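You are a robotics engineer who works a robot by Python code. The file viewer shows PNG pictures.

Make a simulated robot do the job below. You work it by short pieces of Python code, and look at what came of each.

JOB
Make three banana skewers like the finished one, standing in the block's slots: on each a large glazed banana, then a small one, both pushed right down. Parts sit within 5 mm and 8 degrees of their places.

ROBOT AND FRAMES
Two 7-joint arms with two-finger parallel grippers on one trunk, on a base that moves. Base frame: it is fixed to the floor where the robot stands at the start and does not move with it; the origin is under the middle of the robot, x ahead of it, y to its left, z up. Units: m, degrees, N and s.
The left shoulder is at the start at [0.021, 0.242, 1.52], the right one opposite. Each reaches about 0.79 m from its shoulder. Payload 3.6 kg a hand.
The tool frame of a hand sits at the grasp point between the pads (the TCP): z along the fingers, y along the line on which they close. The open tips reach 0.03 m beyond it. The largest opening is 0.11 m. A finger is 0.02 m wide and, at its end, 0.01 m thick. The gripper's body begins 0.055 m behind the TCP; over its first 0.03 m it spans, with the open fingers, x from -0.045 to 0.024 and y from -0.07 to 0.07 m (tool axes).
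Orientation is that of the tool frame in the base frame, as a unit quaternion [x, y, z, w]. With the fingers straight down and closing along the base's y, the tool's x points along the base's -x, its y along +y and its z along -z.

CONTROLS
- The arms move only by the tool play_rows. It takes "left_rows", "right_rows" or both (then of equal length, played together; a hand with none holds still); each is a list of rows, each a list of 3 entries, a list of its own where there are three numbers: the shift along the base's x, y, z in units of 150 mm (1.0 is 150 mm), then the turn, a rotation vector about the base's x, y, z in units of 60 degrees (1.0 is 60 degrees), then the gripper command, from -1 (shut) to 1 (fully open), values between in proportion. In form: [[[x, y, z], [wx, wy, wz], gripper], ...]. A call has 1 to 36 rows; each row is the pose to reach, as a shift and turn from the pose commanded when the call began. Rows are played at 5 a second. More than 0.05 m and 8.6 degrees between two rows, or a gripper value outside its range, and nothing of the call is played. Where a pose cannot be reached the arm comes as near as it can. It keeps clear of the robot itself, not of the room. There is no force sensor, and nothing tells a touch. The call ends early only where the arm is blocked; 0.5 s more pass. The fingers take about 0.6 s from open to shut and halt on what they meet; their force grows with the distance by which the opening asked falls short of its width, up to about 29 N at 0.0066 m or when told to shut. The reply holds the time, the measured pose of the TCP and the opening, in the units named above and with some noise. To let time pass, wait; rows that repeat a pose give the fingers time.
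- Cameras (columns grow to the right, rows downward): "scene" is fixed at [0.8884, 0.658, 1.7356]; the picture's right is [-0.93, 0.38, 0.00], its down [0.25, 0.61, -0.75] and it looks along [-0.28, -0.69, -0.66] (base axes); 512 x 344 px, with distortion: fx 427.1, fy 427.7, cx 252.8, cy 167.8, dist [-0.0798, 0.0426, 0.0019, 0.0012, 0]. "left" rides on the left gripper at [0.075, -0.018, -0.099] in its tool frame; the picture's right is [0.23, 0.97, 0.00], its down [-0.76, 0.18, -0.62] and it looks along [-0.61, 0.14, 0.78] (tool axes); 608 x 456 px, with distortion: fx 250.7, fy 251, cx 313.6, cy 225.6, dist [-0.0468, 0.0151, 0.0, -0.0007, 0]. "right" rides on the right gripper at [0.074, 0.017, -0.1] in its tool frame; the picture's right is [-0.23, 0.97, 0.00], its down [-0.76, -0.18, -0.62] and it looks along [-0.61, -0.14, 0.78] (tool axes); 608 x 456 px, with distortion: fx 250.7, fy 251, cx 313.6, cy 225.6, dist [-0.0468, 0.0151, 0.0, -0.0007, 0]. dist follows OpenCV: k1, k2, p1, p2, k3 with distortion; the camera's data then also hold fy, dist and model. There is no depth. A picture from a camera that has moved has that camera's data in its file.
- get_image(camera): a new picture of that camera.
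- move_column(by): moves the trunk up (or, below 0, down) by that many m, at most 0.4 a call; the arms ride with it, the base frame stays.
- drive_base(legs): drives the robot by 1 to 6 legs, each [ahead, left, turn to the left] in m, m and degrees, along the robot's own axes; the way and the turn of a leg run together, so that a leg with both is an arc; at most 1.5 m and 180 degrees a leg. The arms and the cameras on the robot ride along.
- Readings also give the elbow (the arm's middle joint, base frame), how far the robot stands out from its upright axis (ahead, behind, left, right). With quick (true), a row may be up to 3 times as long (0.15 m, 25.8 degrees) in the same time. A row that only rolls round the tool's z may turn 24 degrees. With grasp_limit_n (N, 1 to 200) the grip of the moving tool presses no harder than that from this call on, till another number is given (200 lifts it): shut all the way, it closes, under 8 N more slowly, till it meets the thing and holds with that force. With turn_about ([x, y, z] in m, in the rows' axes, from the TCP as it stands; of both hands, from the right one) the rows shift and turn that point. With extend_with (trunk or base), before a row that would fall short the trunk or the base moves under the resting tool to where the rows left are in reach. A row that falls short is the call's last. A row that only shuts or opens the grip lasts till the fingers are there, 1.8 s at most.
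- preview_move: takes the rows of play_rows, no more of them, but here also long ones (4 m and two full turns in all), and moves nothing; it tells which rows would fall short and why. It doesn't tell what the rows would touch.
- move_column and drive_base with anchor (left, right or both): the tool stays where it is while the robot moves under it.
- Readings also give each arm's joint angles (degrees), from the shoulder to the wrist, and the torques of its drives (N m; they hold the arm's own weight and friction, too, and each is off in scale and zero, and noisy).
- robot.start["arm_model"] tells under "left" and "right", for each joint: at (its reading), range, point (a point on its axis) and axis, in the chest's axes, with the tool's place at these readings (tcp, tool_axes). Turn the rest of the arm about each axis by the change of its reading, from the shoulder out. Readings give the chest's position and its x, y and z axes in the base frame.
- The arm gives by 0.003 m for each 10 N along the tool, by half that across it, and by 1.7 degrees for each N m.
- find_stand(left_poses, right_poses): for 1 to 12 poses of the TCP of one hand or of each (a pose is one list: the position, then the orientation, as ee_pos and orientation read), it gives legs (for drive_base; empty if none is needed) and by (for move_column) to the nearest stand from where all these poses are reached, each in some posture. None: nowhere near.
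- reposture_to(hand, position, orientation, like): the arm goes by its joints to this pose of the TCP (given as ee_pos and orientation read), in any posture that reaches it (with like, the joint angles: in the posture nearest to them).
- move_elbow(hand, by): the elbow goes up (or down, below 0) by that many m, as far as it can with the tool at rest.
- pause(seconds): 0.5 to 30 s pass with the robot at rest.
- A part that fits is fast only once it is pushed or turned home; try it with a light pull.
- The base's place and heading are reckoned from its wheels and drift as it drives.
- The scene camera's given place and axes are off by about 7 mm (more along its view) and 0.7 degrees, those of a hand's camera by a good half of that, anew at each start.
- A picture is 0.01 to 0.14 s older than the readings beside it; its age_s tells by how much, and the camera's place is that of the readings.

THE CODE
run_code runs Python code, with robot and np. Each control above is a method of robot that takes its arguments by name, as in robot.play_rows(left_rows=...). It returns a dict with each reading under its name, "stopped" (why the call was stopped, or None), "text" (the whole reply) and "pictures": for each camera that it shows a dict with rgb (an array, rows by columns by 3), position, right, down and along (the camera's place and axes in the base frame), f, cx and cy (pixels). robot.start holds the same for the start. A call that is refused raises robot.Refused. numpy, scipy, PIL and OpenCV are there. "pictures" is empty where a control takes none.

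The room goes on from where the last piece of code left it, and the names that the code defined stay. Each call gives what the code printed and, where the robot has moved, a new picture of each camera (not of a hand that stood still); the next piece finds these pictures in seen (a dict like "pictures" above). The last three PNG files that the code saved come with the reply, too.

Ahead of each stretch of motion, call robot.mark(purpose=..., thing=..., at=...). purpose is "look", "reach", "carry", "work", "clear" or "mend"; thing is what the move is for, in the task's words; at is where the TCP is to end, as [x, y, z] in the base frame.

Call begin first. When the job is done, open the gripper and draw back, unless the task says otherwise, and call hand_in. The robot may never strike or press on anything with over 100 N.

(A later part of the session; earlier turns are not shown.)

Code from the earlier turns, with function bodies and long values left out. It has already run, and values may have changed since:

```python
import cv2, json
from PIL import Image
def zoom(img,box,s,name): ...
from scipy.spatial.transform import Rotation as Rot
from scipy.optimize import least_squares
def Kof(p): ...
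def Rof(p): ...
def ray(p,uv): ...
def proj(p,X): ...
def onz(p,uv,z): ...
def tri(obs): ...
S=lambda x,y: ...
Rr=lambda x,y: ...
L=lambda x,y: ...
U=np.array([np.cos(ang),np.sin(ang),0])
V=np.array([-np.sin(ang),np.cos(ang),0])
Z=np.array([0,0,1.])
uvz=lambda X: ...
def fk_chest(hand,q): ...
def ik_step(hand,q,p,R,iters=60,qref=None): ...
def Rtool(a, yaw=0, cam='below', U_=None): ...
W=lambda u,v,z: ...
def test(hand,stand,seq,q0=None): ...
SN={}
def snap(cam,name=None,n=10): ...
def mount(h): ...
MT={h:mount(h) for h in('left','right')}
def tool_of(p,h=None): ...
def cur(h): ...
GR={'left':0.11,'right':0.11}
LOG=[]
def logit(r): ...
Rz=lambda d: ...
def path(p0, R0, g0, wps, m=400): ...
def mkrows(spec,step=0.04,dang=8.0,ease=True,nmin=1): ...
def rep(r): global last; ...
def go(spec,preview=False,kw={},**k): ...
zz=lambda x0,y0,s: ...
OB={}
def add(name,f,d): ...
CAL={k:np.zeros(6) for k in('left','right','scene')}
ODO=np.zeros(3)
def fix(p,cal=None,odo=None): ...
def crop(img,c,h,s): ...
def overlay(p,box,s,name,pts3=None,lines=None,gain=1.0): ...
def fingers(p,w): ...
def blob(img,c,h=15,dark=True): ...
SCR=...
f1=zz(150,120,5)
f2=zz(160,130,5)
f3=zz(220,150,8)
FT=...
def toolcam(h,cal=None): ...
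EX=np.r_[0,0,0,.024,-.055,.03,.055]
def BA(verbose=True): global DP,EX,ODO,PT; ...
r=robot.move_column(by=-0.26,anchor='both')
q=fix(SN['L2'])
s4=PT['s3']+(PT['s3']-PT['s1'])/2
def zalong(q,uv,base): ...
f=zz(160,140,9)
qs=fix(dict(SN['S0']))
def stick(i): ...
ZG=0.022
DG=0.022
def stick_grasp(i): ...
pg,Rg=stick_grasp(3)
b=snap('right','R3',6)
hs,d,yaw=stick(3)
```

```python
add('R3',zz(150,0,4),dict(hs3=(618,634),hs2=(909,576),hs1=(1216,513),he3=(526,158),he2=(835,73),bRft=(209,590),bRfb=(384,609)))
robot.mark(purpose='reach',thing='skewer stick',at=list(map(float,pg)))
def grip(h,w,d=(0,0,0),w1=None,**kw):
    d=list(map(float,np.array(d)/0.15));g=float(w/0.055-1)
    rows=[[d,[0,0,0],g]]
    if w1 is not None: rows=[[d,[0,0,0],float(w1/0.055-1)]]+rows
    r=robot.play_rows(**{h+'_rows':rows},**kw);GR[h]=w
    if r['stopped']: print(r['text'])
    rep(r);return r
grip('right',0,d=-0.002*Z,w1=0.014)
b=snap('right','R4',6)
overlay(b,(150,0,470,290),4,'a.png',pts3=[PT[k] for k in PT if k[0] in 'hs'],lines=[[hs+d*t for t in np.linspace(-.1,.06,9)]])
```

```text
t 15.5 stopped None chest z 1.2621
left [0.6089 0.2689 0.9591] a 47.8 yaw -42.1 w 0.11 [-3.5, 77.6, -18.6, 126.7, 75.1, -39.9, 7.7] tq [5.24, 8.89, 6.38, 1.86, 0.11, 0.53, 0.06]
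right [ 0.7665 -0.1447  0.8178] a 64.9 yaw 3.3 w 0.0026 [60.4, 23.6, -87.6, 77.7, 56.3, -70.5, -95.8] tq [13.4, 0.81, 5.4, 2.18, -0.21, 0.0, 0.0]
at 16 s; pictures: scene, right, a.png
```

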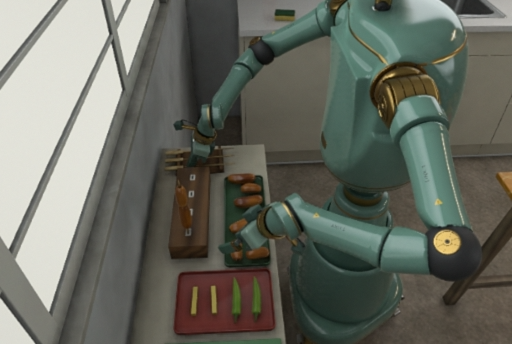

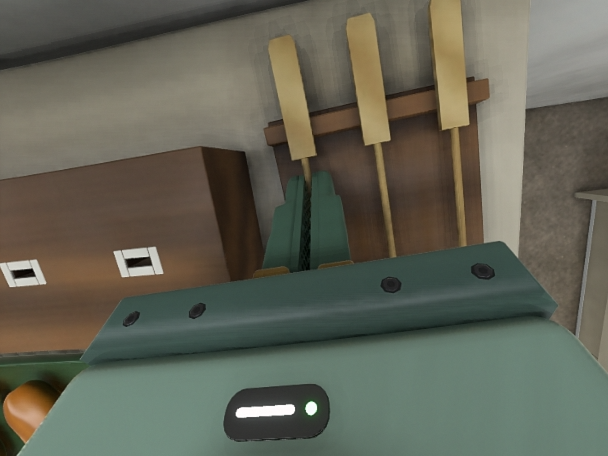

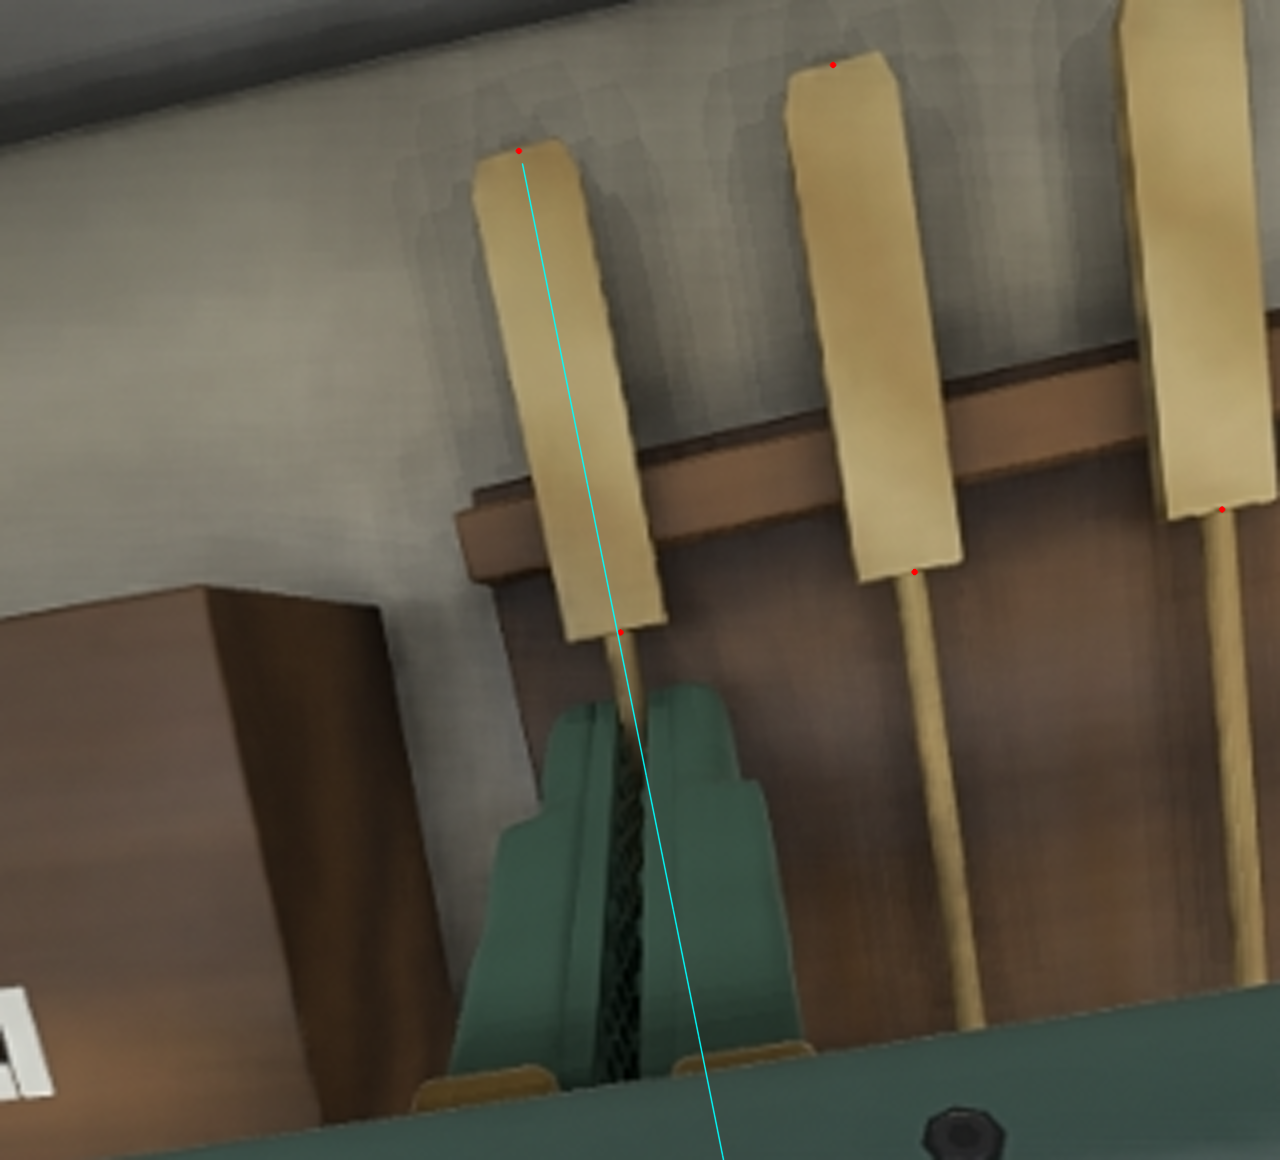

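```python
add('R4',zz(150,0,4),dict(hs2=(911,572),hs1=(1223,510),he2=(833,63),bRft=(203,586),bRfb=(381,606)))
f=zz(150,0,4)
def hold_stick(p,uv_s,uv_e):
    q=fix(p);t,R=tool_of(p);s=onz(q,uv_s,0.8008);e=onz(q,uv_e,0.8008);s[2]=e[2]=0.799
    d=(e-s)/np.linalg.norm(e-s);F=np.array([d,np.cross(Z,d),Z]).T
    print('handle length',np.linalg.norm(e-s),'end in tool',R.T@(e-t),'shoulder',R.T@(s-t),'axis',R.T@d)
    return R.T@(e-t),R.T@F
HE,HF=hold_stick(SN['R4'],f(617,631),f(519,149))
Ub=Rz(-0.2)@U;Vb=Rz(-0.2)@V
Ff=np.array([-Z,np.cross(-Ub,-Z),-Ub]).T
def stick_pose(X):
    R=Ff@HF.T;return X-R@HE,R
SL={1:PT['s1'],2:PT['s2'],3:PT['s3']}
pf,Rf=stick_pose(SL[3]+0.012*Z);print(uvz(pf),Rf)
p0,R0=cur('right')
spec={'right':[(p0+0.055*Z-0.008*U,R0,0),(W(0.725,-0.07,0.95),Rtool(45,0,'top')@Rz(90),0,90),(pf+0.02*Z-0.004*U-0.012*V,Rf@Rz(-8),0,82),(pf,Rf,0,8)]}
poses=go(spec,preview=True)
for p,R in poses['right']: print(uvz(p),uvz(p+R@HE),uvz(p+R@(HE-0.236*HF[:,0])))
```

```text
handle length 0.06059038401639389 end in tool [0.0744 0.0001 0.0556] shoulder [0.0195 0.0003 0.0299] axis [ 0.9057 -0.0024  0.4239]
[0.7393 0.0874 0.9374] [[-0.4009  0.3198  0.8585]
 [ 0.1376  0.9475 -0.2887]
 [-0.9057  0.0024 -0.4239]]
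27 rows
every row is in reach
[ 0.7631 -0.1451  0.8411] [ 0.8539 -0.1398  0.8223] [ 0.6184 -0.1543  0.8223]
[ 0.7573 -0.1436  0.8798] [ 0.8481 -0.1388  0.8611] [ 0.6125 -0.1519  0.8608]
[ 0.7522 -0.1366  0.9029] [ 0.8435 -0.1416  0.8864] [ 0.608  -0.1268  0.8805]
[ 0.7491 -0.1309  0.9136] [ 0.8396 -0.1459  0.8988] [ 0.6078 -0.1025  0.8887]
[ 0.7464 -0.1255  0.9211] [ 0.8349 -0.1502  0.9073] [ 0.6102 -0.079   0.8951]
[ 0.744  -0.1202  0.927 ] [ 0.8294 -0.1541  0.9135] [ 0.6149 -0.0564  0.9012]
[ 0.7417 -0.1148  0.9318] [ 0.823  -0.1574  0.9178] [ 0.6215 -0.035   0.9077]
[ 0.7394 -0.1094  0.9358] [ 0.8159 -0.1598  0.9205] [ 0.6297 -0.015   0.915 ]
[ 0.7372 -0.1038  0.9392] [ 0.8082 -0.1611  0.9218] [0.6391 0.0035 0.9232]
[ 0.735  -0.098   0.9421] [ 0.7999 -0.1612  0.9218] [0.6494 0.0202 0.9325]
[ 0.7327 -0.092   0.9445] [ 0.7914 -0.1599  0.9207] [0.6603 0.0351 0.9429]
[ 0.7304 -0.0856  0.9467] [ 0.7826 -0.157   0.9184] [0.6713 0.048  0.9542]
[ 0.7279 -0.0786  0.9484] [ 0.7738 -0.1522  0.9152] [0.6821 0.0591 0.9665]
[ 0.7253 -0.0709  0.9499] [ 0.7651 -0.1453  0.9111] [0.6921 0.0684 0.9795]
[ 0.7229 -0.0616  0.9511] [ 0.7572 -0.1355  0.9065] [0.7014 0.0768 0.9931]
[ 0.7215 -0.0507  0.9522] [ 0.7511 -0.1228  0.9017] [0.7103 0.0845 1.0069]
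[ 0.7209 -0.0383  0.9532] [ 0.7468 -0.1074  0.8968] [0.7184 0.0913 1.0209]
[ 0.7211 -0.0249  0.9541] [ 0.7442 -0.0897  0.8918] [0.7254 0.097  1.0349]
[ 0.722  -0.0106  0.955 ] [ 0.7431 -0.0702  0.8869] [0.7314 0.1015 1.0485]
[0.7234 0.0043 0.9557] [ 0.7433 -0.049   0.8823] [0.7364 0.1046 1.0613]
[0.7252 0.0194 0.9563] [ 0.7447 -0.0266  0.878 ] [0.7404 0.1062 1.0731]
[0.7275 0.0345 0.9568] [ 0.7468 -0.0033  0.8742] [0.7439 0.1061 1.0833]
[0.73   0.0493 0.9572] [0.7494 0.0204 0.8711] [0.747  0.1042 1.0917]
[0.7327 0.0634 0.9574] [0.7521 0.044  0.8686] [0.7502 0.1004 1.0978]
[0.7355 0.0763 0.9573] [0.7545 0.0669 0.8668] [0.7538 0.0946 1.1012]
[0.738  0.084  0.9448] [0.7568 0.0812 0.8539] [0.7568 0.09   1.0897]
[0.7393 0.0874 0.9374] [0.7581 0.0877 0.8465] [0.7581 0.0877 1.0825]
at 16 s; pictures: scene
```

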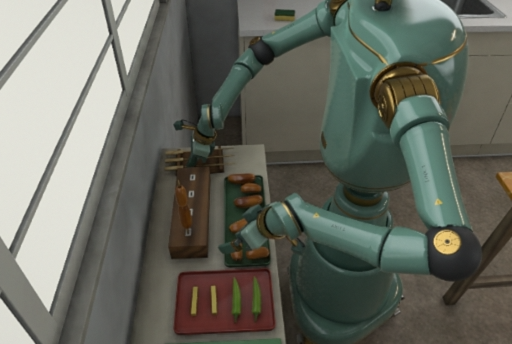

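```python
robot.mark(purpose='carry',thing='skewer stick',at=list(map(float,pf-0.05*Z)))
go(spec)
def stick_lines(t,R):
    e=t+R@HE;F=R@HF
    return [[e-F[:,0]*s for s in np.linspace(0,.236,12)],[e+F[:,1]*.007,e-F[:,1]*.007,e-F[:,1]*.007-F[:,0]*.0606,e+F[:,1]*.007-F[:,0]*.0606,e+F[:,1]*.007]]
b=snap('right','R5',6);a=snap('left','L5',6)
ln=stick_lines(*tool_of(b))
overlay(b,(150,0,470,290),4,'a.png',pts3=list(SL.values()),lines=ln)
overlay(a,(200,110,380,280),6,'b.png',pts3=list(SL.values()),lines=ln)
```

```text
t 21.3 stopped None chest z 1.2609
left [0.609  0.2689 0.9589] a 47.8 yaw -42.1 w 0.11 [-3.6, 77.8, -18.4, 126.9, 75.1, -39.8, 7.9] tq [5.24, 8.98, 6.4, 1.59, 0.14, 0.56, 0.03]
right [0.7413 0.0886 0.9354] a 24.9 yaw -0.1 w 0.0026 [36.7, -13.1, -65.3, 71.3, -13.2, -85.5, 99.1] tq [10.4, -7.52, 2.9, 6.05, -0.68, -0.04, -0.05]
right miss mm [ 2.0437  1.1267 -2.0354] deg [-0.0069 -0.2019 -0.022 ]
at 21 s; pictures: scene, right, a.png, b.png
```

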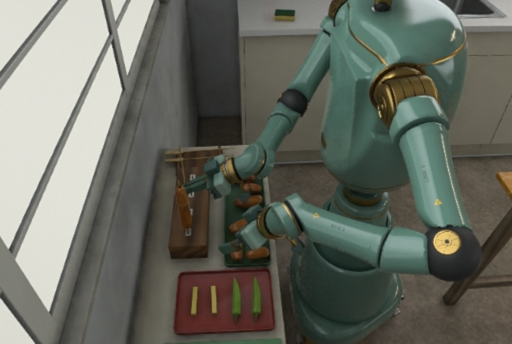

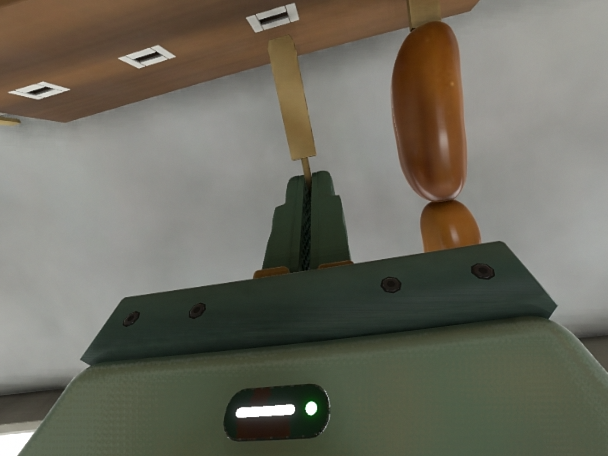

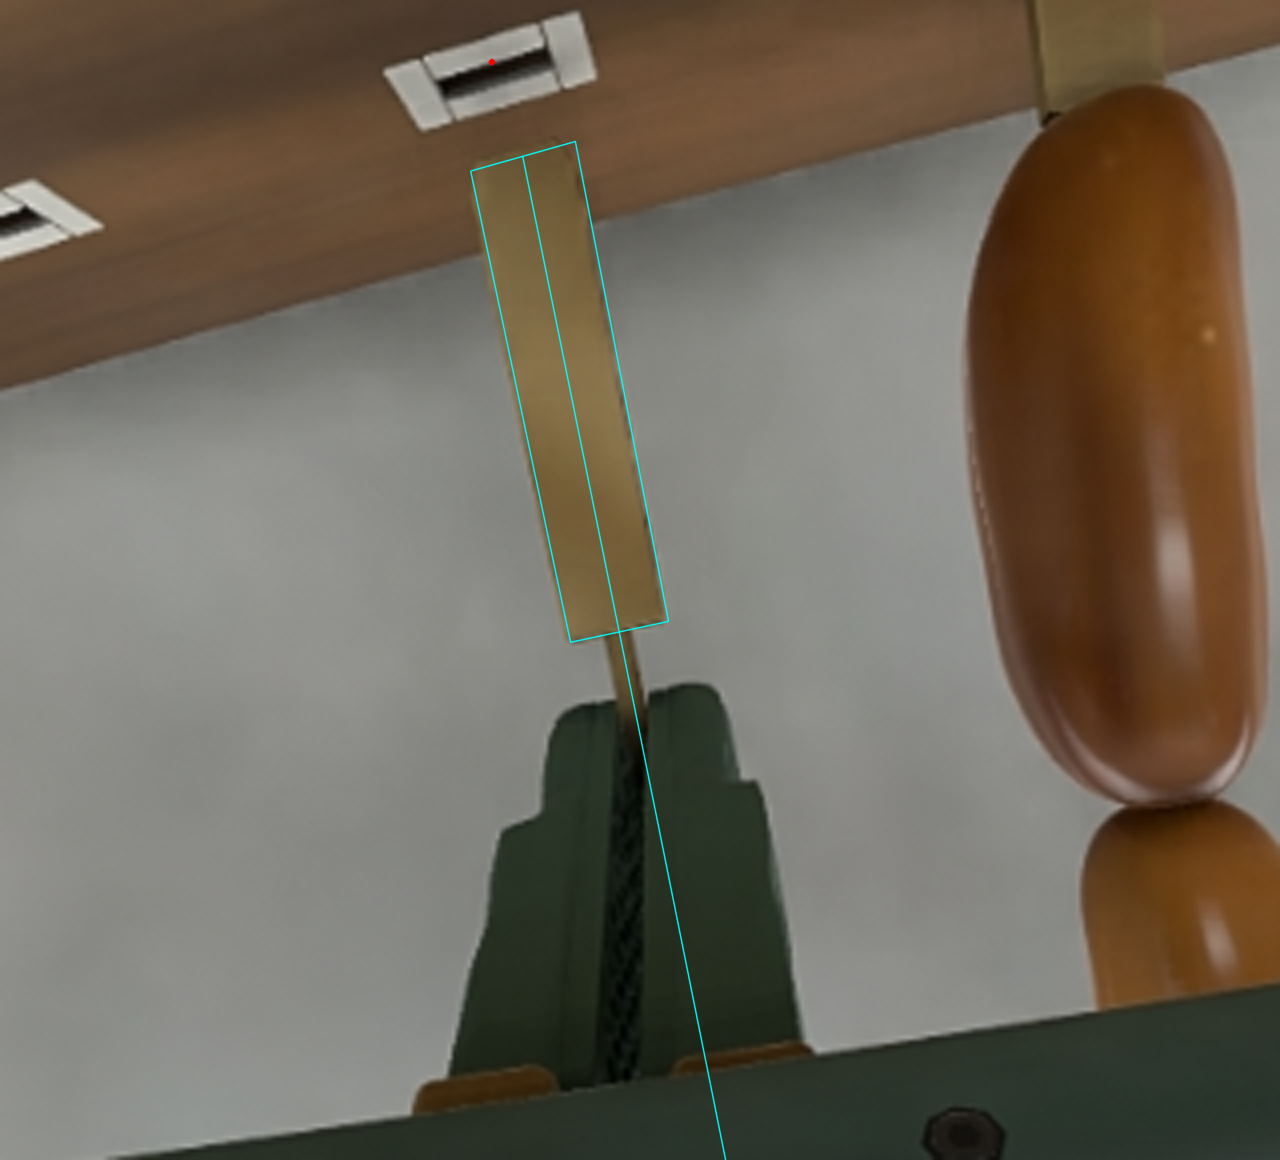

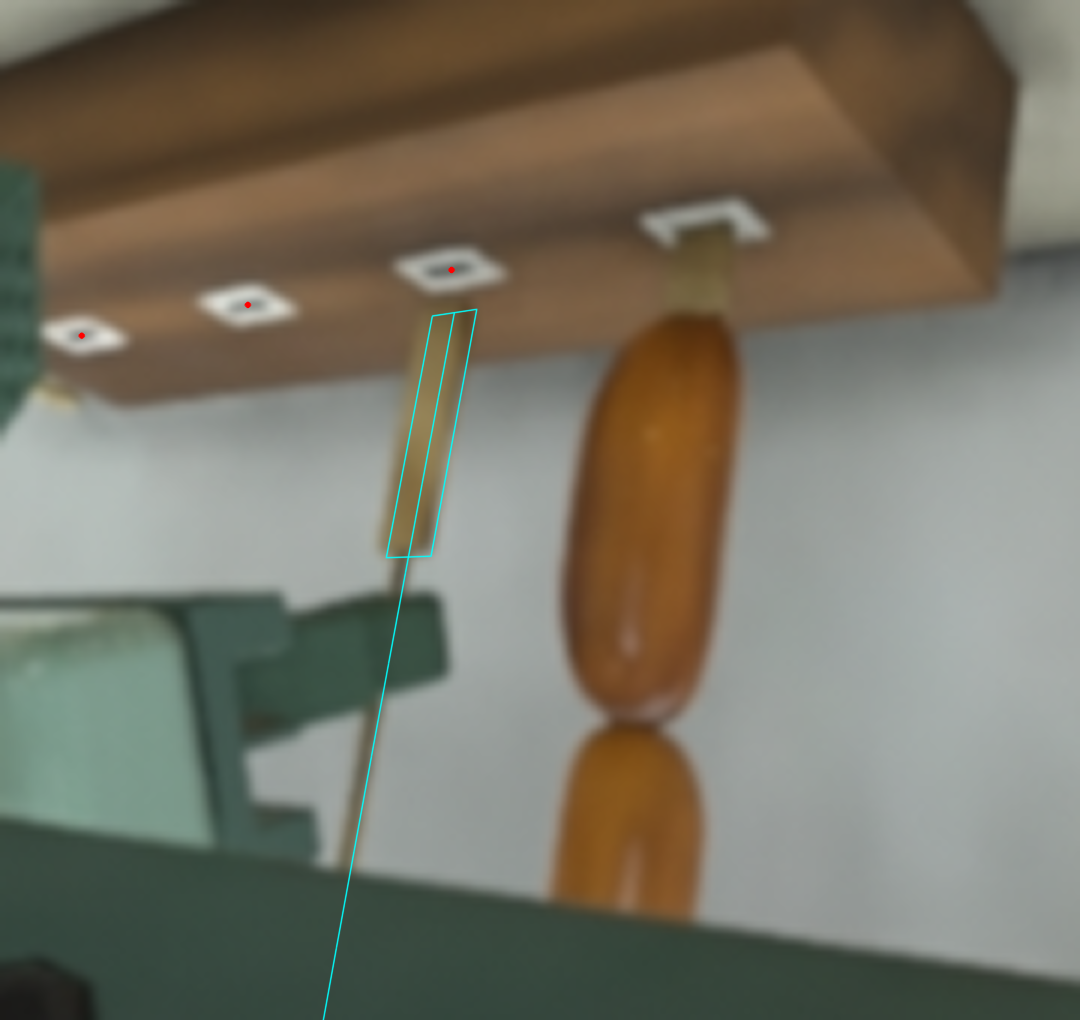

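```python
from scipy.ndimage import map_coordinates, gaussian_filter1d
def edge_pts(img,A,B,n=8,h=2.5,chan=None,sign=0):
    g=img.astype(float);g=g[...,2] if chan is None else chan(g)
    d=(B-A)/np.linalg.norm(B-A);nv=np.array([-d[1],d[0]]);out=[];s=np.arange(-h,h+.01,.1)
    for t in np.linspace(.2,.8,n):
        c=A+(B-A)*t;P=c+s[:,None]*nv;v=map_coordinates(g,[P[:,1],P[:,0]],order=3,mode='nearest');dv=np.gradient(gaussian_filter1d(v,3))
        dv=np.abs(dv) if sign==0 else sign*dv
        out.append(s[np.argmax(dv)])
    return np.median(out),nv
def slot_obs(p,X,hu=.0075,hv=.0130):
    q=fix(p);C=proj(q,[X+a*hu*Ub+b*hv*Vb for a,b in[(-1,-1),(1,-1),(1,1),(-1,1)]]);c=C.mean(0);A=[];b=[]
    for i in range(4):
        P,Q=C[i],C[(i+1)%4];d=Q-P;nv=np.array([-d[1],d[0]]);sg=1 if nv@(c-P)>0 else -1
        o,nv=edge_pts(p['rgb'],P,Q,sign=sg);A.append(nv);b.append(o)
    sh=np.linalg.lstsq(np.array(A),np.array(b),rcond=None)[0]
    return proj(q,X)+sh,sh,np.array(b)-np.array(A)@sh
for n,ks in dict(R1=[1],R2=[1,2,3],R3=[1,2],R4=[1,2],R5=[1,2,3],L1=[1,2,3]).items():
    for k in ks:
        uv,sh,e=slot_obs(SN[n],PT['s%d'%k]);print(n,k,sh,e);OB.setdefault(n,{})['s%d'%k]=uv
OB['R5']['bRft']=np.array([62.5,121.8])
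OB['R5'].pop('bRft')
BA(False)
SL={1:PT['s1'],2:PT['s2'],3:PT['s3']}
t,R=tool_of(SN['R5'])
X,e=tri([(fix(SN['R5']),zz(150,0,4)(617,631)),(fix(SN['L5']),zz(200,110,6)(403,553))]);print('shoulder',uvz(X),e,'pred',uvz(t+R@(HE-.0606*HF[:,0])))
print(hold_stick(SN['R4'],f(617,631),f(519,149)))
```

```text
R1 1 [-0.3524  0.1821] [-0.4747 -0.1136 -0.4879 -0.1383]
R2 1 [-0.284   0.4682] [-0.6038 -0.2068 -0.6023 -0.197 ]
R2 2 [-0.2315  0.1759] [-0.576  -0.1309 -0.5755 -0.1218]
R2 3 [-0.1464  0.106 ] [-0.476  -0.2296 -0.4748 -0.2221]
R3 1 [-0.5704  2.0555] [ 0.7106 -0.1184  0.719  -0.1475]
R3 2 [-1.1107  1.9051] [ 0.3927 -0.2263  0.402  -0.245 ]
R4 1 [0.6851 0.6859] [-1.3682 -0.6445 -1.3657 -0.5922]
R4 2 [0.4499 0.5375] [-0.9626 -0.5673 -0.9666 -0.5262]
R5 1 [-0.2641  1.6512] [-0.3682  0.5942 -0.3413  0.5605]
R5 2 [-0.0182  1.8871] [-0.6068  0.3543 -0.5277  0.2403]
R5 3 [-0.1533  1.3723] [-1.4701  0.8258 -1.4068  0.3682]
L1 1 [-0.0031 -0.4123] [-0.1408  0.2033 -0.1411  0.1971]
L1 2 [ 0.0234 -0.2021] [-0.1199  0.3026 -0.1215  0.2975]
L1 3 [ 0.1451 -0.2512] [-0.0436  0.2257 -0.0451  0.2238]
left [ 0.001   0.006   0.0121 -0.0012 -0.0005  0.0085] +- [0.0002 0.0003 0.0003 0.001  0.0006 0.001 ]
right [ 0.0011  0.0022 -0.0015  0.0038  0.0026 -0.0097] +- [0.0002 0.0003 0.0002 0.0008 0.0006 0.0008]
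scene [ 0.0012  0.0009  0.0004 -0.009   0.0023  0.0021] +- [0.0048 0.0047 0.0041 0.0035 0.0035 0.0052]
odo [ 0.0016 -0.002   0.0106] ex [-0.0004  0.0009 -0.0004  0.0224 -0.064   0.0256  0.0467]
bLfb [0.8086 0.2043 0.7791] [0.0013 0.0013 0.0013]
bLft [0.8084 0.2059 0.8332] [0.0012 0.0012 0.001 ]
bLnb [0.7092 0.206  0.7817] [0.0005 0.0005 0.0006]
bLnt [0.7094 0.2059 0.834 ] [0.0005 0.0005 0.0005]
bRfb [ 0.8071 -0.1026  0.7791] [0.0006 0.0007 0.0021]
bRft [ 0.807  -0.102   0.8331] [0.0005 0.0007 0.0016]
bRnb [ 0.7086 -0.1024  0.7814] [0.0004 0.0004 0.0007]
bRnt [ 0.7078 -0.1027  0.8335] [0.0005 0.0004 0.0008]
he1 [ 0.8616 -0.2194  0.8018] [0.0007 0.0005 0.0015]
he2 [ 0.86   -0.1794  0.8007] [0.0006 0.0004 0.0013]
he3 [ 0.8577 -0.1394  0.8006] [0.0005 0.0002 0.001 ]
hs1 [ 0.8013 -0.223   0.8013] [0.0002 0.0003 0.0007]
hs2 [ 0.7989 -0.1831  0.8011] [0.0002 0.0002 0.0008]
hs3 [ 0.7966 -0.1431  0.8014] [0.0003 0.0003 0.0008]
s1 [ 0.7576 -0.0566  0.8351] [0.0003 0.0002 0.0003]
s2 [0.7577 0.0156 0.8349] [0.0003 0.0002 0.0003]
s3 [0.758  0.0876 0.8348] [0.0004 0.0002 0.0003]
tip1 [ 0.6284 -0.2331  0.7996] [0.0006 0.0007 0.0017]
tip2 [ 0.6258 -0.1932  0.8007] [0.0005 0.0006 0.0012]
tip3 [ 0.6237 -0.1534  0.7994] [0.0006 0.0005 0.0012]
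shoulder [0.7583 0.0889 0.905 ] [array([-0. ,  0.2]), array([ 0. , -0.1])] pred [0.7602 0.0888 0.9051]
handle length 0.060650616235180366 end in tool [0.0746 0.0002 0.0557] shoulder [0.0197 0.0003 0.03  ] axis [ 0.9057 -0.0018  0.4239]
(array([0.0746, 0.0002, 0.0557]), array([[ 0.9057, -0.0012,  0.4239],
       [-0.0018, -1.    ,  0.0009],
       [ 0.4239, -0.0015, -0.9057]]))
at 21 s; pictures: none, as the robot has not moved
```

```python
s4=SL[3]+(SL[3]-SL[1])/2
print('finished shoulder z',zalong(fix(SN['R5']),zz(150,0,4)(1050,114),s4-0.007*Vb-0.002*Ub))
def shift(h,ds,w=None,rv=None,**kw):
    w=GR[h] if w is None else w;ws=np.broadcast_to(w,len(ds));rv=np.zeros((len(ds),3)) if rv is None else rv
    rows=[[list(map(float,np.array(d)/0.15)),list(map(float,np.array(a)/60)),float(x/0.055-1)] for d,x,a in zip(ds,ws,rv)]
    r=robot.play_rows(**{h+'_rows':rows},**kw);GR[h]=float(ws[-1])
    if r['stopped']: print(r['text'])
    rep(r);return r
c=-0.0011*U-0.0012*V
robot.mark(purpose='carry',thing='skewer stick',at=list(map(float,pf-0.051*Z)))
shift('right',[c-0.005*Z,c-0.011*Z,c-0.018*Z,c-0.026*Z])
b=snap('right','R6',6);a=snap('left','L6',6)
ln=stick_lines(*tool_of(b))
overlay(b,(150,0,470,290),4,'a.png',pts3=list(SL.values()),lines=ln)
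overlay(a,(200,110,380,280),6,'b.png',pts3=list(SL.values()),lines=ln)
```

```text
finished shoulder z 0.8568157868360736
t 22.4 stopped None chest z 1.2608
left [0.6091 0.2689 0.959 ] a 47.8 yaw -42.1 w 0.11 [-3.6, 77.8, -18.4, 126.9, 75.2, -39.8, 7.9] tq [5.19, 9.81, 6.66, 1.8, 0.09, 0.55, 0.05]
right [0.7377 0.0869 0.9115] a 24.6 yaw -0.1 w 0.0026 [35.8, -12.9, -66.8, 67.7, -16.1, -82.4, 101.9] tq [9.21, -7.47, 2.16, 5.16, -0.54, -0.14, -0.03]
at 22 s; pictures: scene, right, a.png, b.png
```

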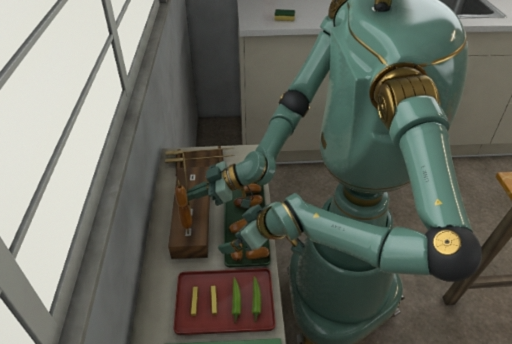

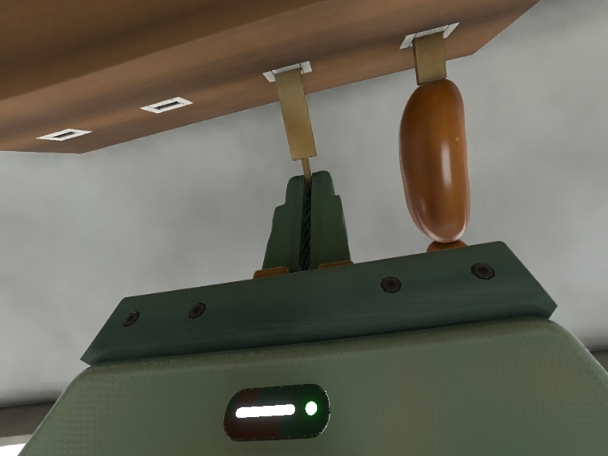

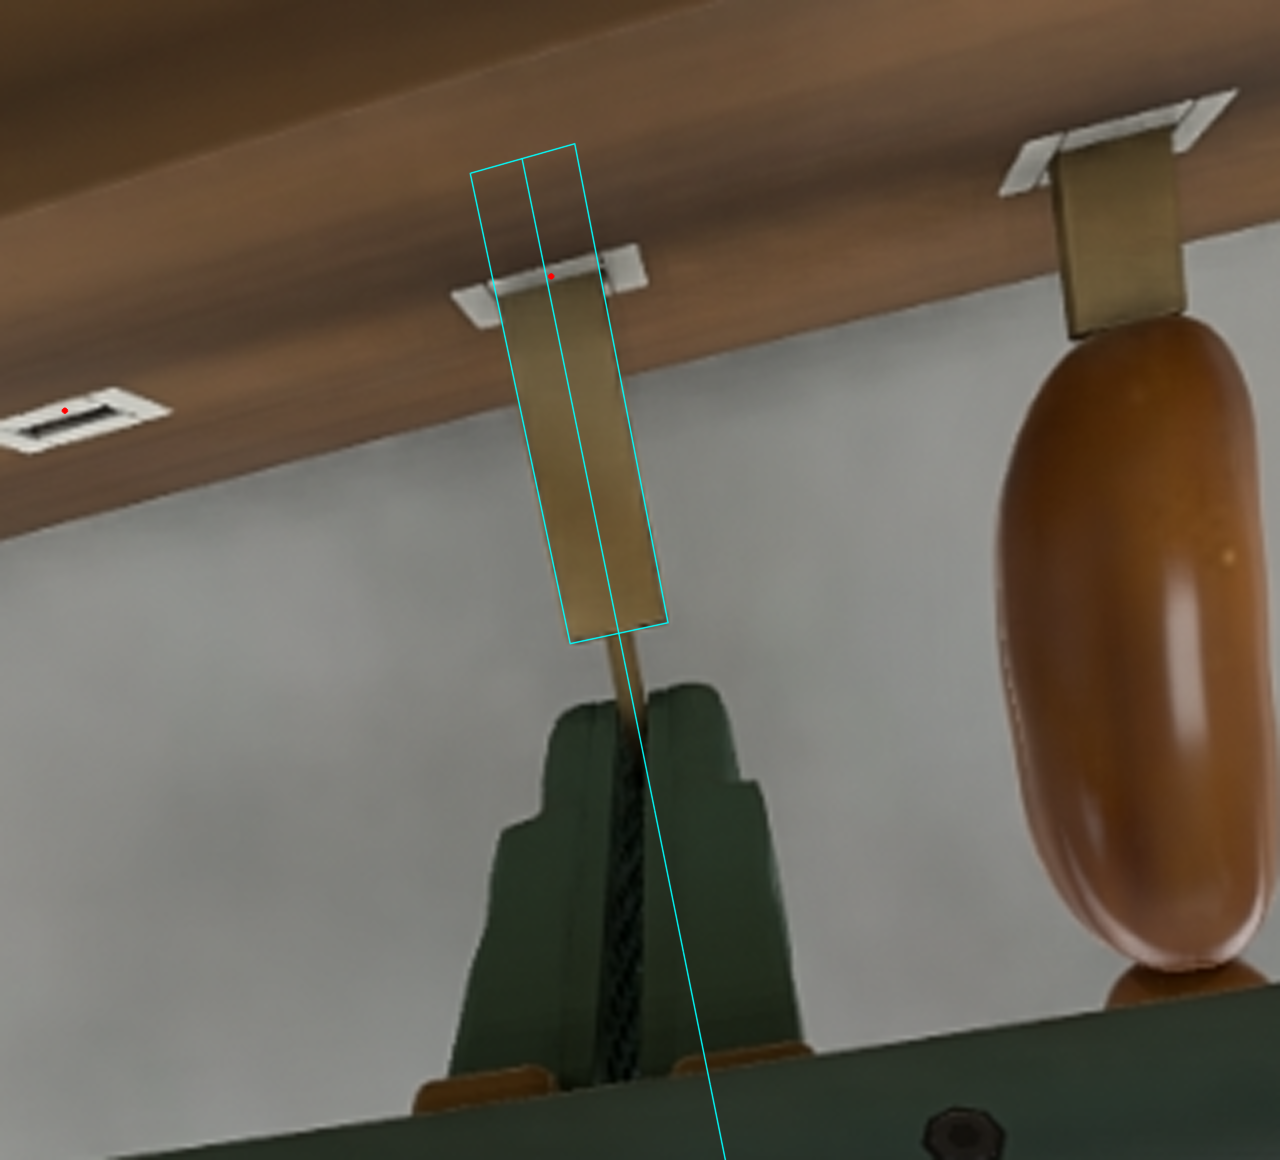

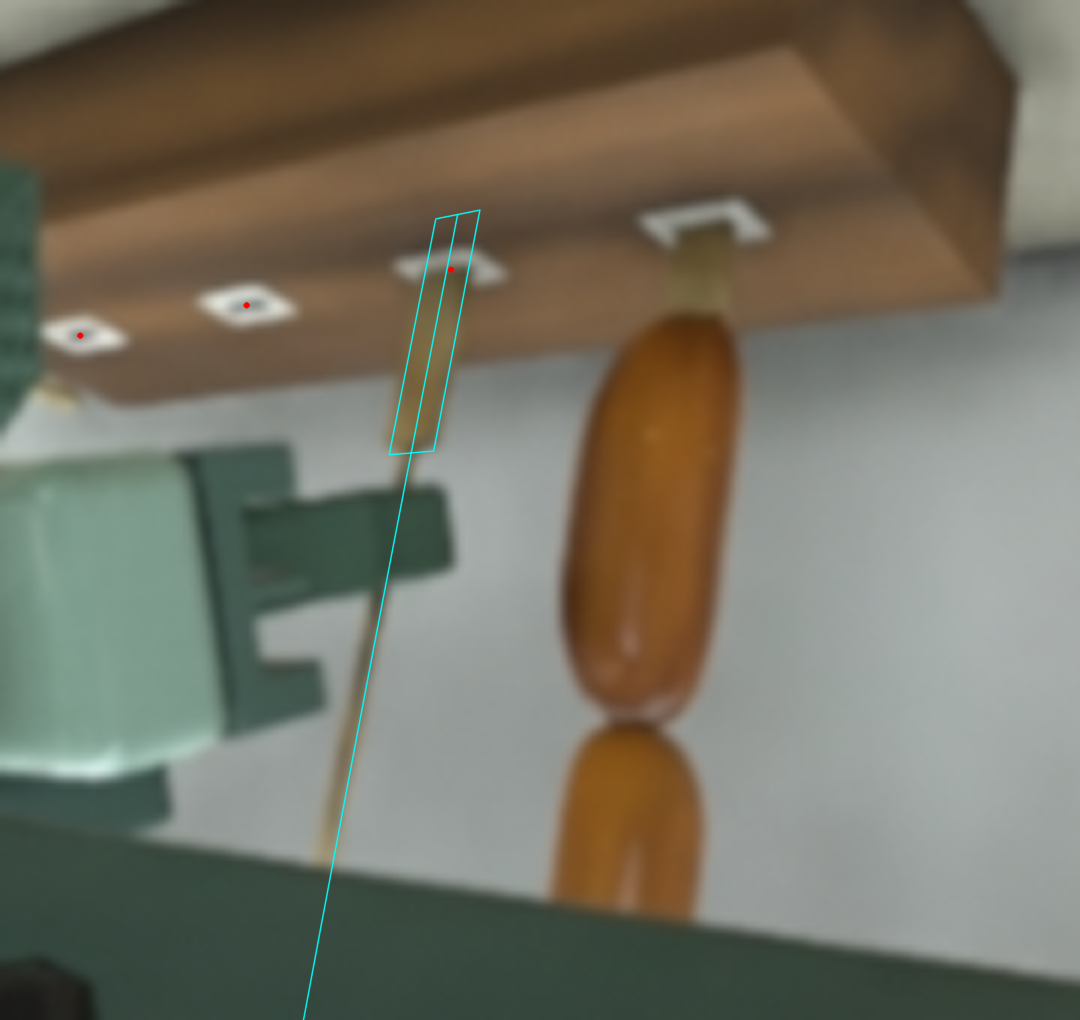

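```python
def onplane(q,uv,X,n):
    o,d=ray(q,uv);return o+d*((X-o)@n)/(d@n)
q=fix(SN['R6']);f=zz(150,0,4)
zf=onplane(q,f(1128,326),s4-.002*Ub,Ub);zs=onplane(q,f(617,631),s4-.002*Ub,Ub);print(uvz(zf),uvz(zs))
dz=zs[2]-zf[2]+0.002;print(dz)
robot.mark(purpose='work',thing='skewer stick',at=list(map(float,cur('right')[0]-dz*Z)))
shift('right',[-dz*s*Z+0.0005*U*s for s in(.25,.55,.8,.93,1)])
b=snap('right','R7',6);a=snap('left','L7',6)
ln=stick_lines(*tool_of(b))
overlay(b,(150,0,500,290),4,'a.png',pts3=list(SL.values()),lines=ln)
overlay(a,(200,110,380,280),6,'b.png',pts3=list(SL.values()),lines=ln)
```

```text
[0.7563 0.1581 0.8574] [0.756  0.0871 0.8811]
0.02574787285646929
t 23.7 stopped None chest z 1.2612
left [0.6089 0.2689 0.959 ] a 47.8 yaw -42.1 w 0.11 [-3.6, 77.7, -18.5, 126.9, 75.1, -39.8, 7.8] tq [5.03, 9.75, 6.8, 2.05, 0.1, 0.56, 0.07]
right [0.738  0.0877 0.8884] a 24.6 yaw -0.0 w 0.0026 [36.9, -13.2, -70.0, 62.3, -16.7, -80.0, 106.5] tq [6.18, -5.5, 1.49, 2.75, 0.59, 0.21, 0.01]
at 24 s; pictures: scene, right, a.png, b.png
```

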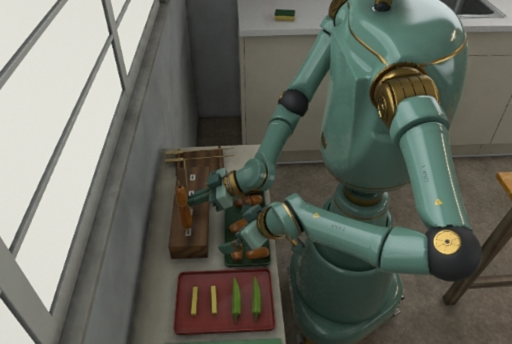

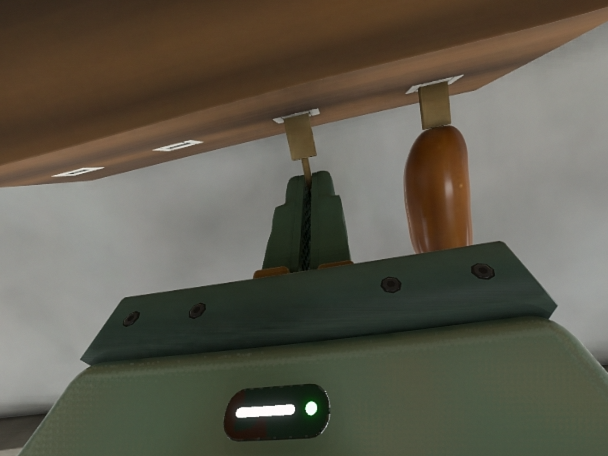

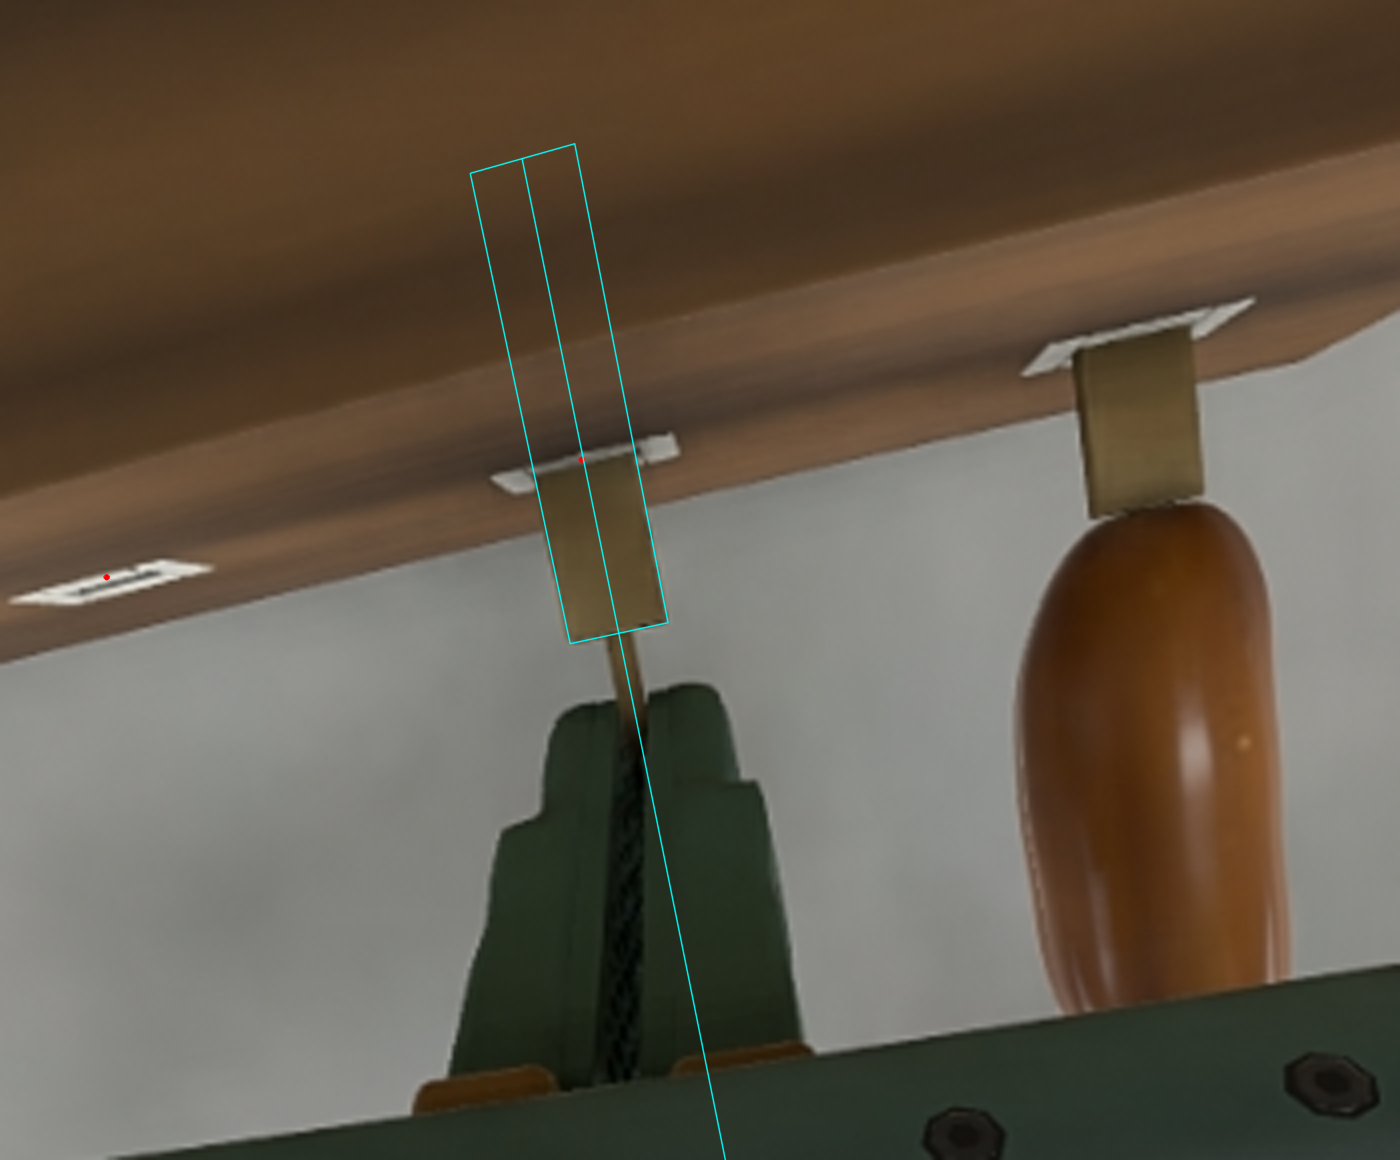

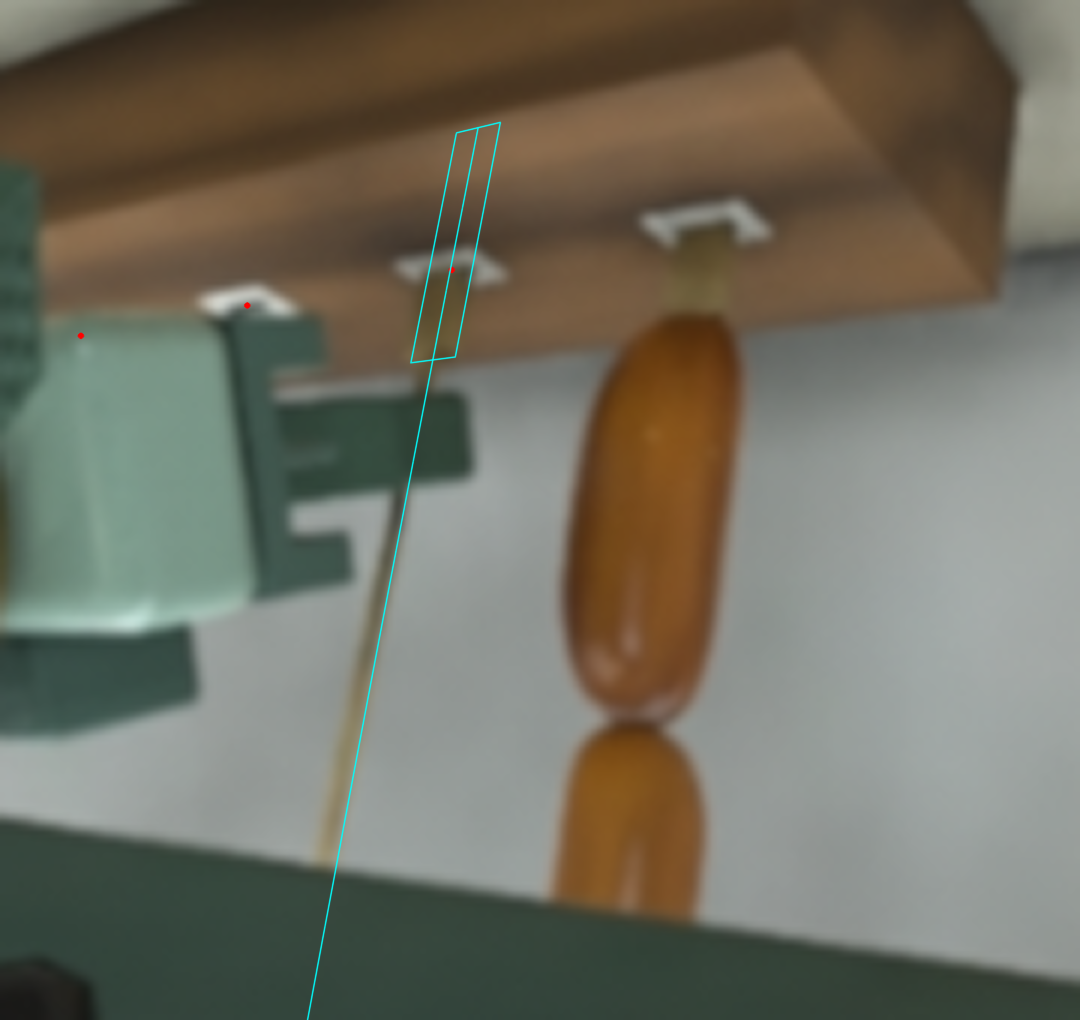

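```python
q=fix(SN['R7']);f=zz(150,0,4)
zf=onplane(q,f(1148,506),s4-.002*Ub,Ub);zs=onplane(q,f(617,631),s4-.002*Ub,Ub);print(uvz(zf),uvz(zs))
def force(h,r,tq0):
    x,R,P,A=fk_chest(h,r[h+'_joint angles']);J=np.cross(A,x+0.02*R[:,2]-P);C=np.array(r['chest axes']).T
    sd=np.array([.5,.4,.3,.25,.08,.06,.04]);dt=np.array(r[h+'_joint torques'])-np.array(tq0)
    return uvz(C@-np.linalg.lstsq(J/sd[:,None],dt/sd,rcond=None)[0])
print(force('right',last,[10.4,-7.52,2.9,6.05,-0.68,-0.04,-0.05]))
```

```text
[0.7563 0.1592 0.8562] [0.756 0.088 0.858]
[1.1019 0.7297 7.6189]
at 24 s; pictures: none, as the robot has not moved
```

```python
shift('right',[-0.0015*Z,-0.003*Z])
print(force('right',last,[10.4,-7.52,2.9,6.05,-0.68,-0.04,-0.05]))
b=snap('right','R8',6)
ln=stick_lines(*tool_of(b))
overlay(b,(150,0,500,290),4,'a.png',pts3=list(SL.values()),lines=ln);
```

```text
t 24.3 stopped None chest z 1.2612
left [0.6089 0.269  0.959 ] a 47.8 yaw -42.1 w 0.11 [-3.6, 77.8, -18.5, 126.9, 75.1, -39.8, 7.8] tq [4.88, 9.8, 6.61, 1.78, 0.14, 0.54, 0.01]
right [0.7392 0.0873 0.8868] a 24.6 yaw 0.0 w 0.0026 [36.9, -13.2, -70.0, 62.1, -16.8, -79.7, 106.6] tq [5.27, -3.79, 1.74, 2.55, 0.58, -0.19, 0.0]
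[2.5285 3.2802 7.414 ]
at 24 s; pictures: scene, a.png
```

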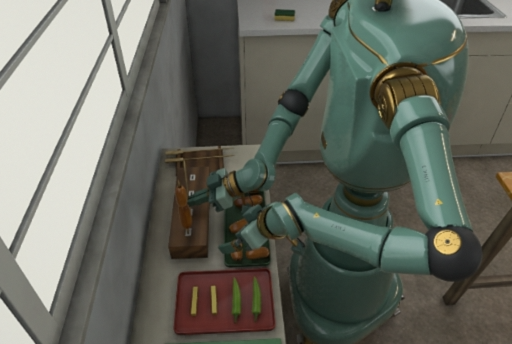

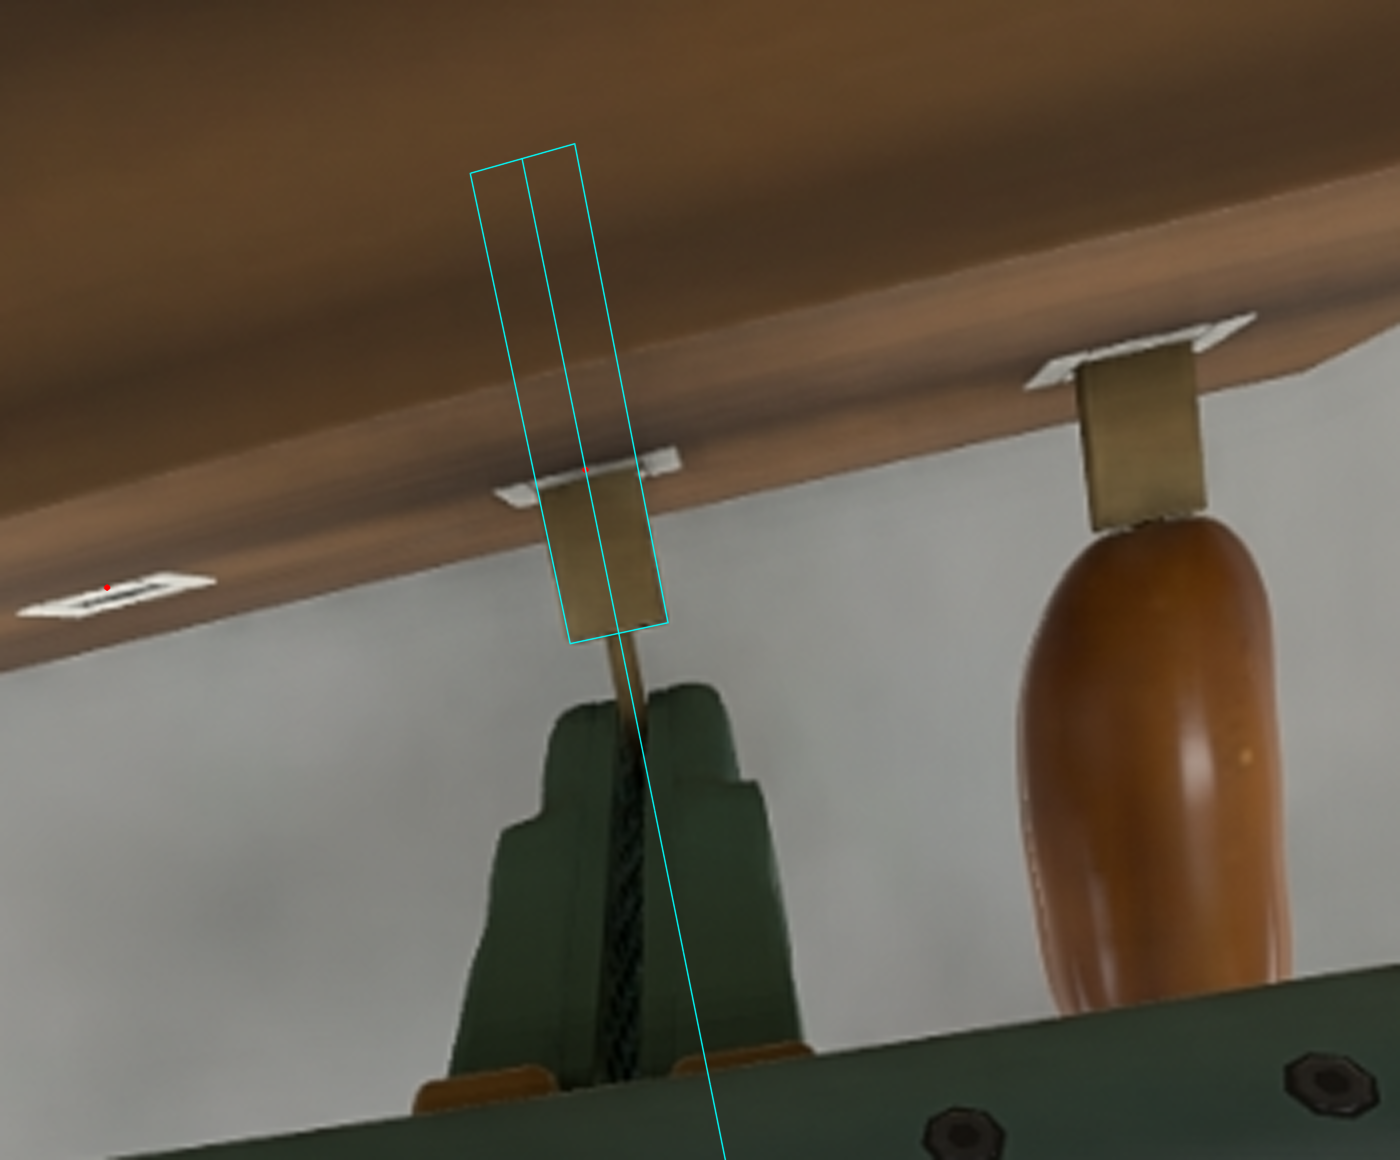

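```python
q=fix(SN['R8']);f=zz(150,0,4)
print('left to go',(onplane(q,f(617,631),s4-.002*Ub,Ub)-onplane(q,f(1151,520),s4-.002*Ub,Ub))[2])
p0,R0=cur('right')
robot.mark(purpose='clear',thing='skewer stick',at=list(map(float,p0-0.035*U+0.025*Z)))
grip('right',0.026)
ZG=0.0215
pg,Rg=stick_grasp(2);p0,R0=cur('right')
robot.mark(purpose='reach',thing='skewer stick',at=list(map(float,pg)))
spec={'right':[(p0-0.035*U+0.025*Z,R0,0.026),(W(0.705,-0.06,0.94),Rtool(45,0,'top')@Rz(90),0.026,-90),(pg+0.055*Z-0.008*U,Rg,0.026,-90),(pg,Rg,0.026)]}
go(spec,step=0.03)
b=snap('right','R9',6)
hs,d,yaw=stick(2)
overlay(b,(150,0,470,290),4,'a.png',pts3=[PT[k] for k in PT if k[0] in 'hs'],lines=[[hs+d*t for t in np.linspace(-.1,.06,9)]]);
```

```text
left to go 1.2339871992894658e-05
t 25.1 stopped None chest z 1.2611
left [0.6091 0.2689 0.959 ] a 47.8 yaw -42.1 w 0.11 [-3.6, 77.8, -18.5, 126.9, 75.1, -39.8, 7.8] tq [5.09, 9.23, 6.71, 1.74, 0.12, 0.53, 0.07]
right [0.7372 0.0861 0.8829] a 24.7 yaw -0.1 w 0.0256 [36.8, -13.2, -70.3, 61.4, -17.0, -79.6, 106.7] tq [10.86, -7.91, 2.77, 5.59, -0.77, -0.2, -0.03]
t 31.3 stopped None chest z 1.2611
left [0.6091 0.2688 0.959 ] a 47.8 yaw -42.1 w 0.11 [-3.6, 77.8, -18.5, 126.9, 75.1, -39.8, 7.9] tq [5.29, 9.16, 6.56, 1.53, 0.15, 0.57, 0.06]
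right [ 0.7699 -0.183   0.8183] a 64.8 yaw 3.5 w 0.0256 [63.1, 29.1, -91.6, 79.7, 57.7, -65.1, -97.5] tq [14.34, 2.36, 6.26, 2.25, -0.41, 0.11, 0.03]
right miss mm [ 2.0253  1.8025 -0.1381] deg [ 0.201  -0.1421 -0.3196]
at 31 s; pictures: scene, right, a.png
```

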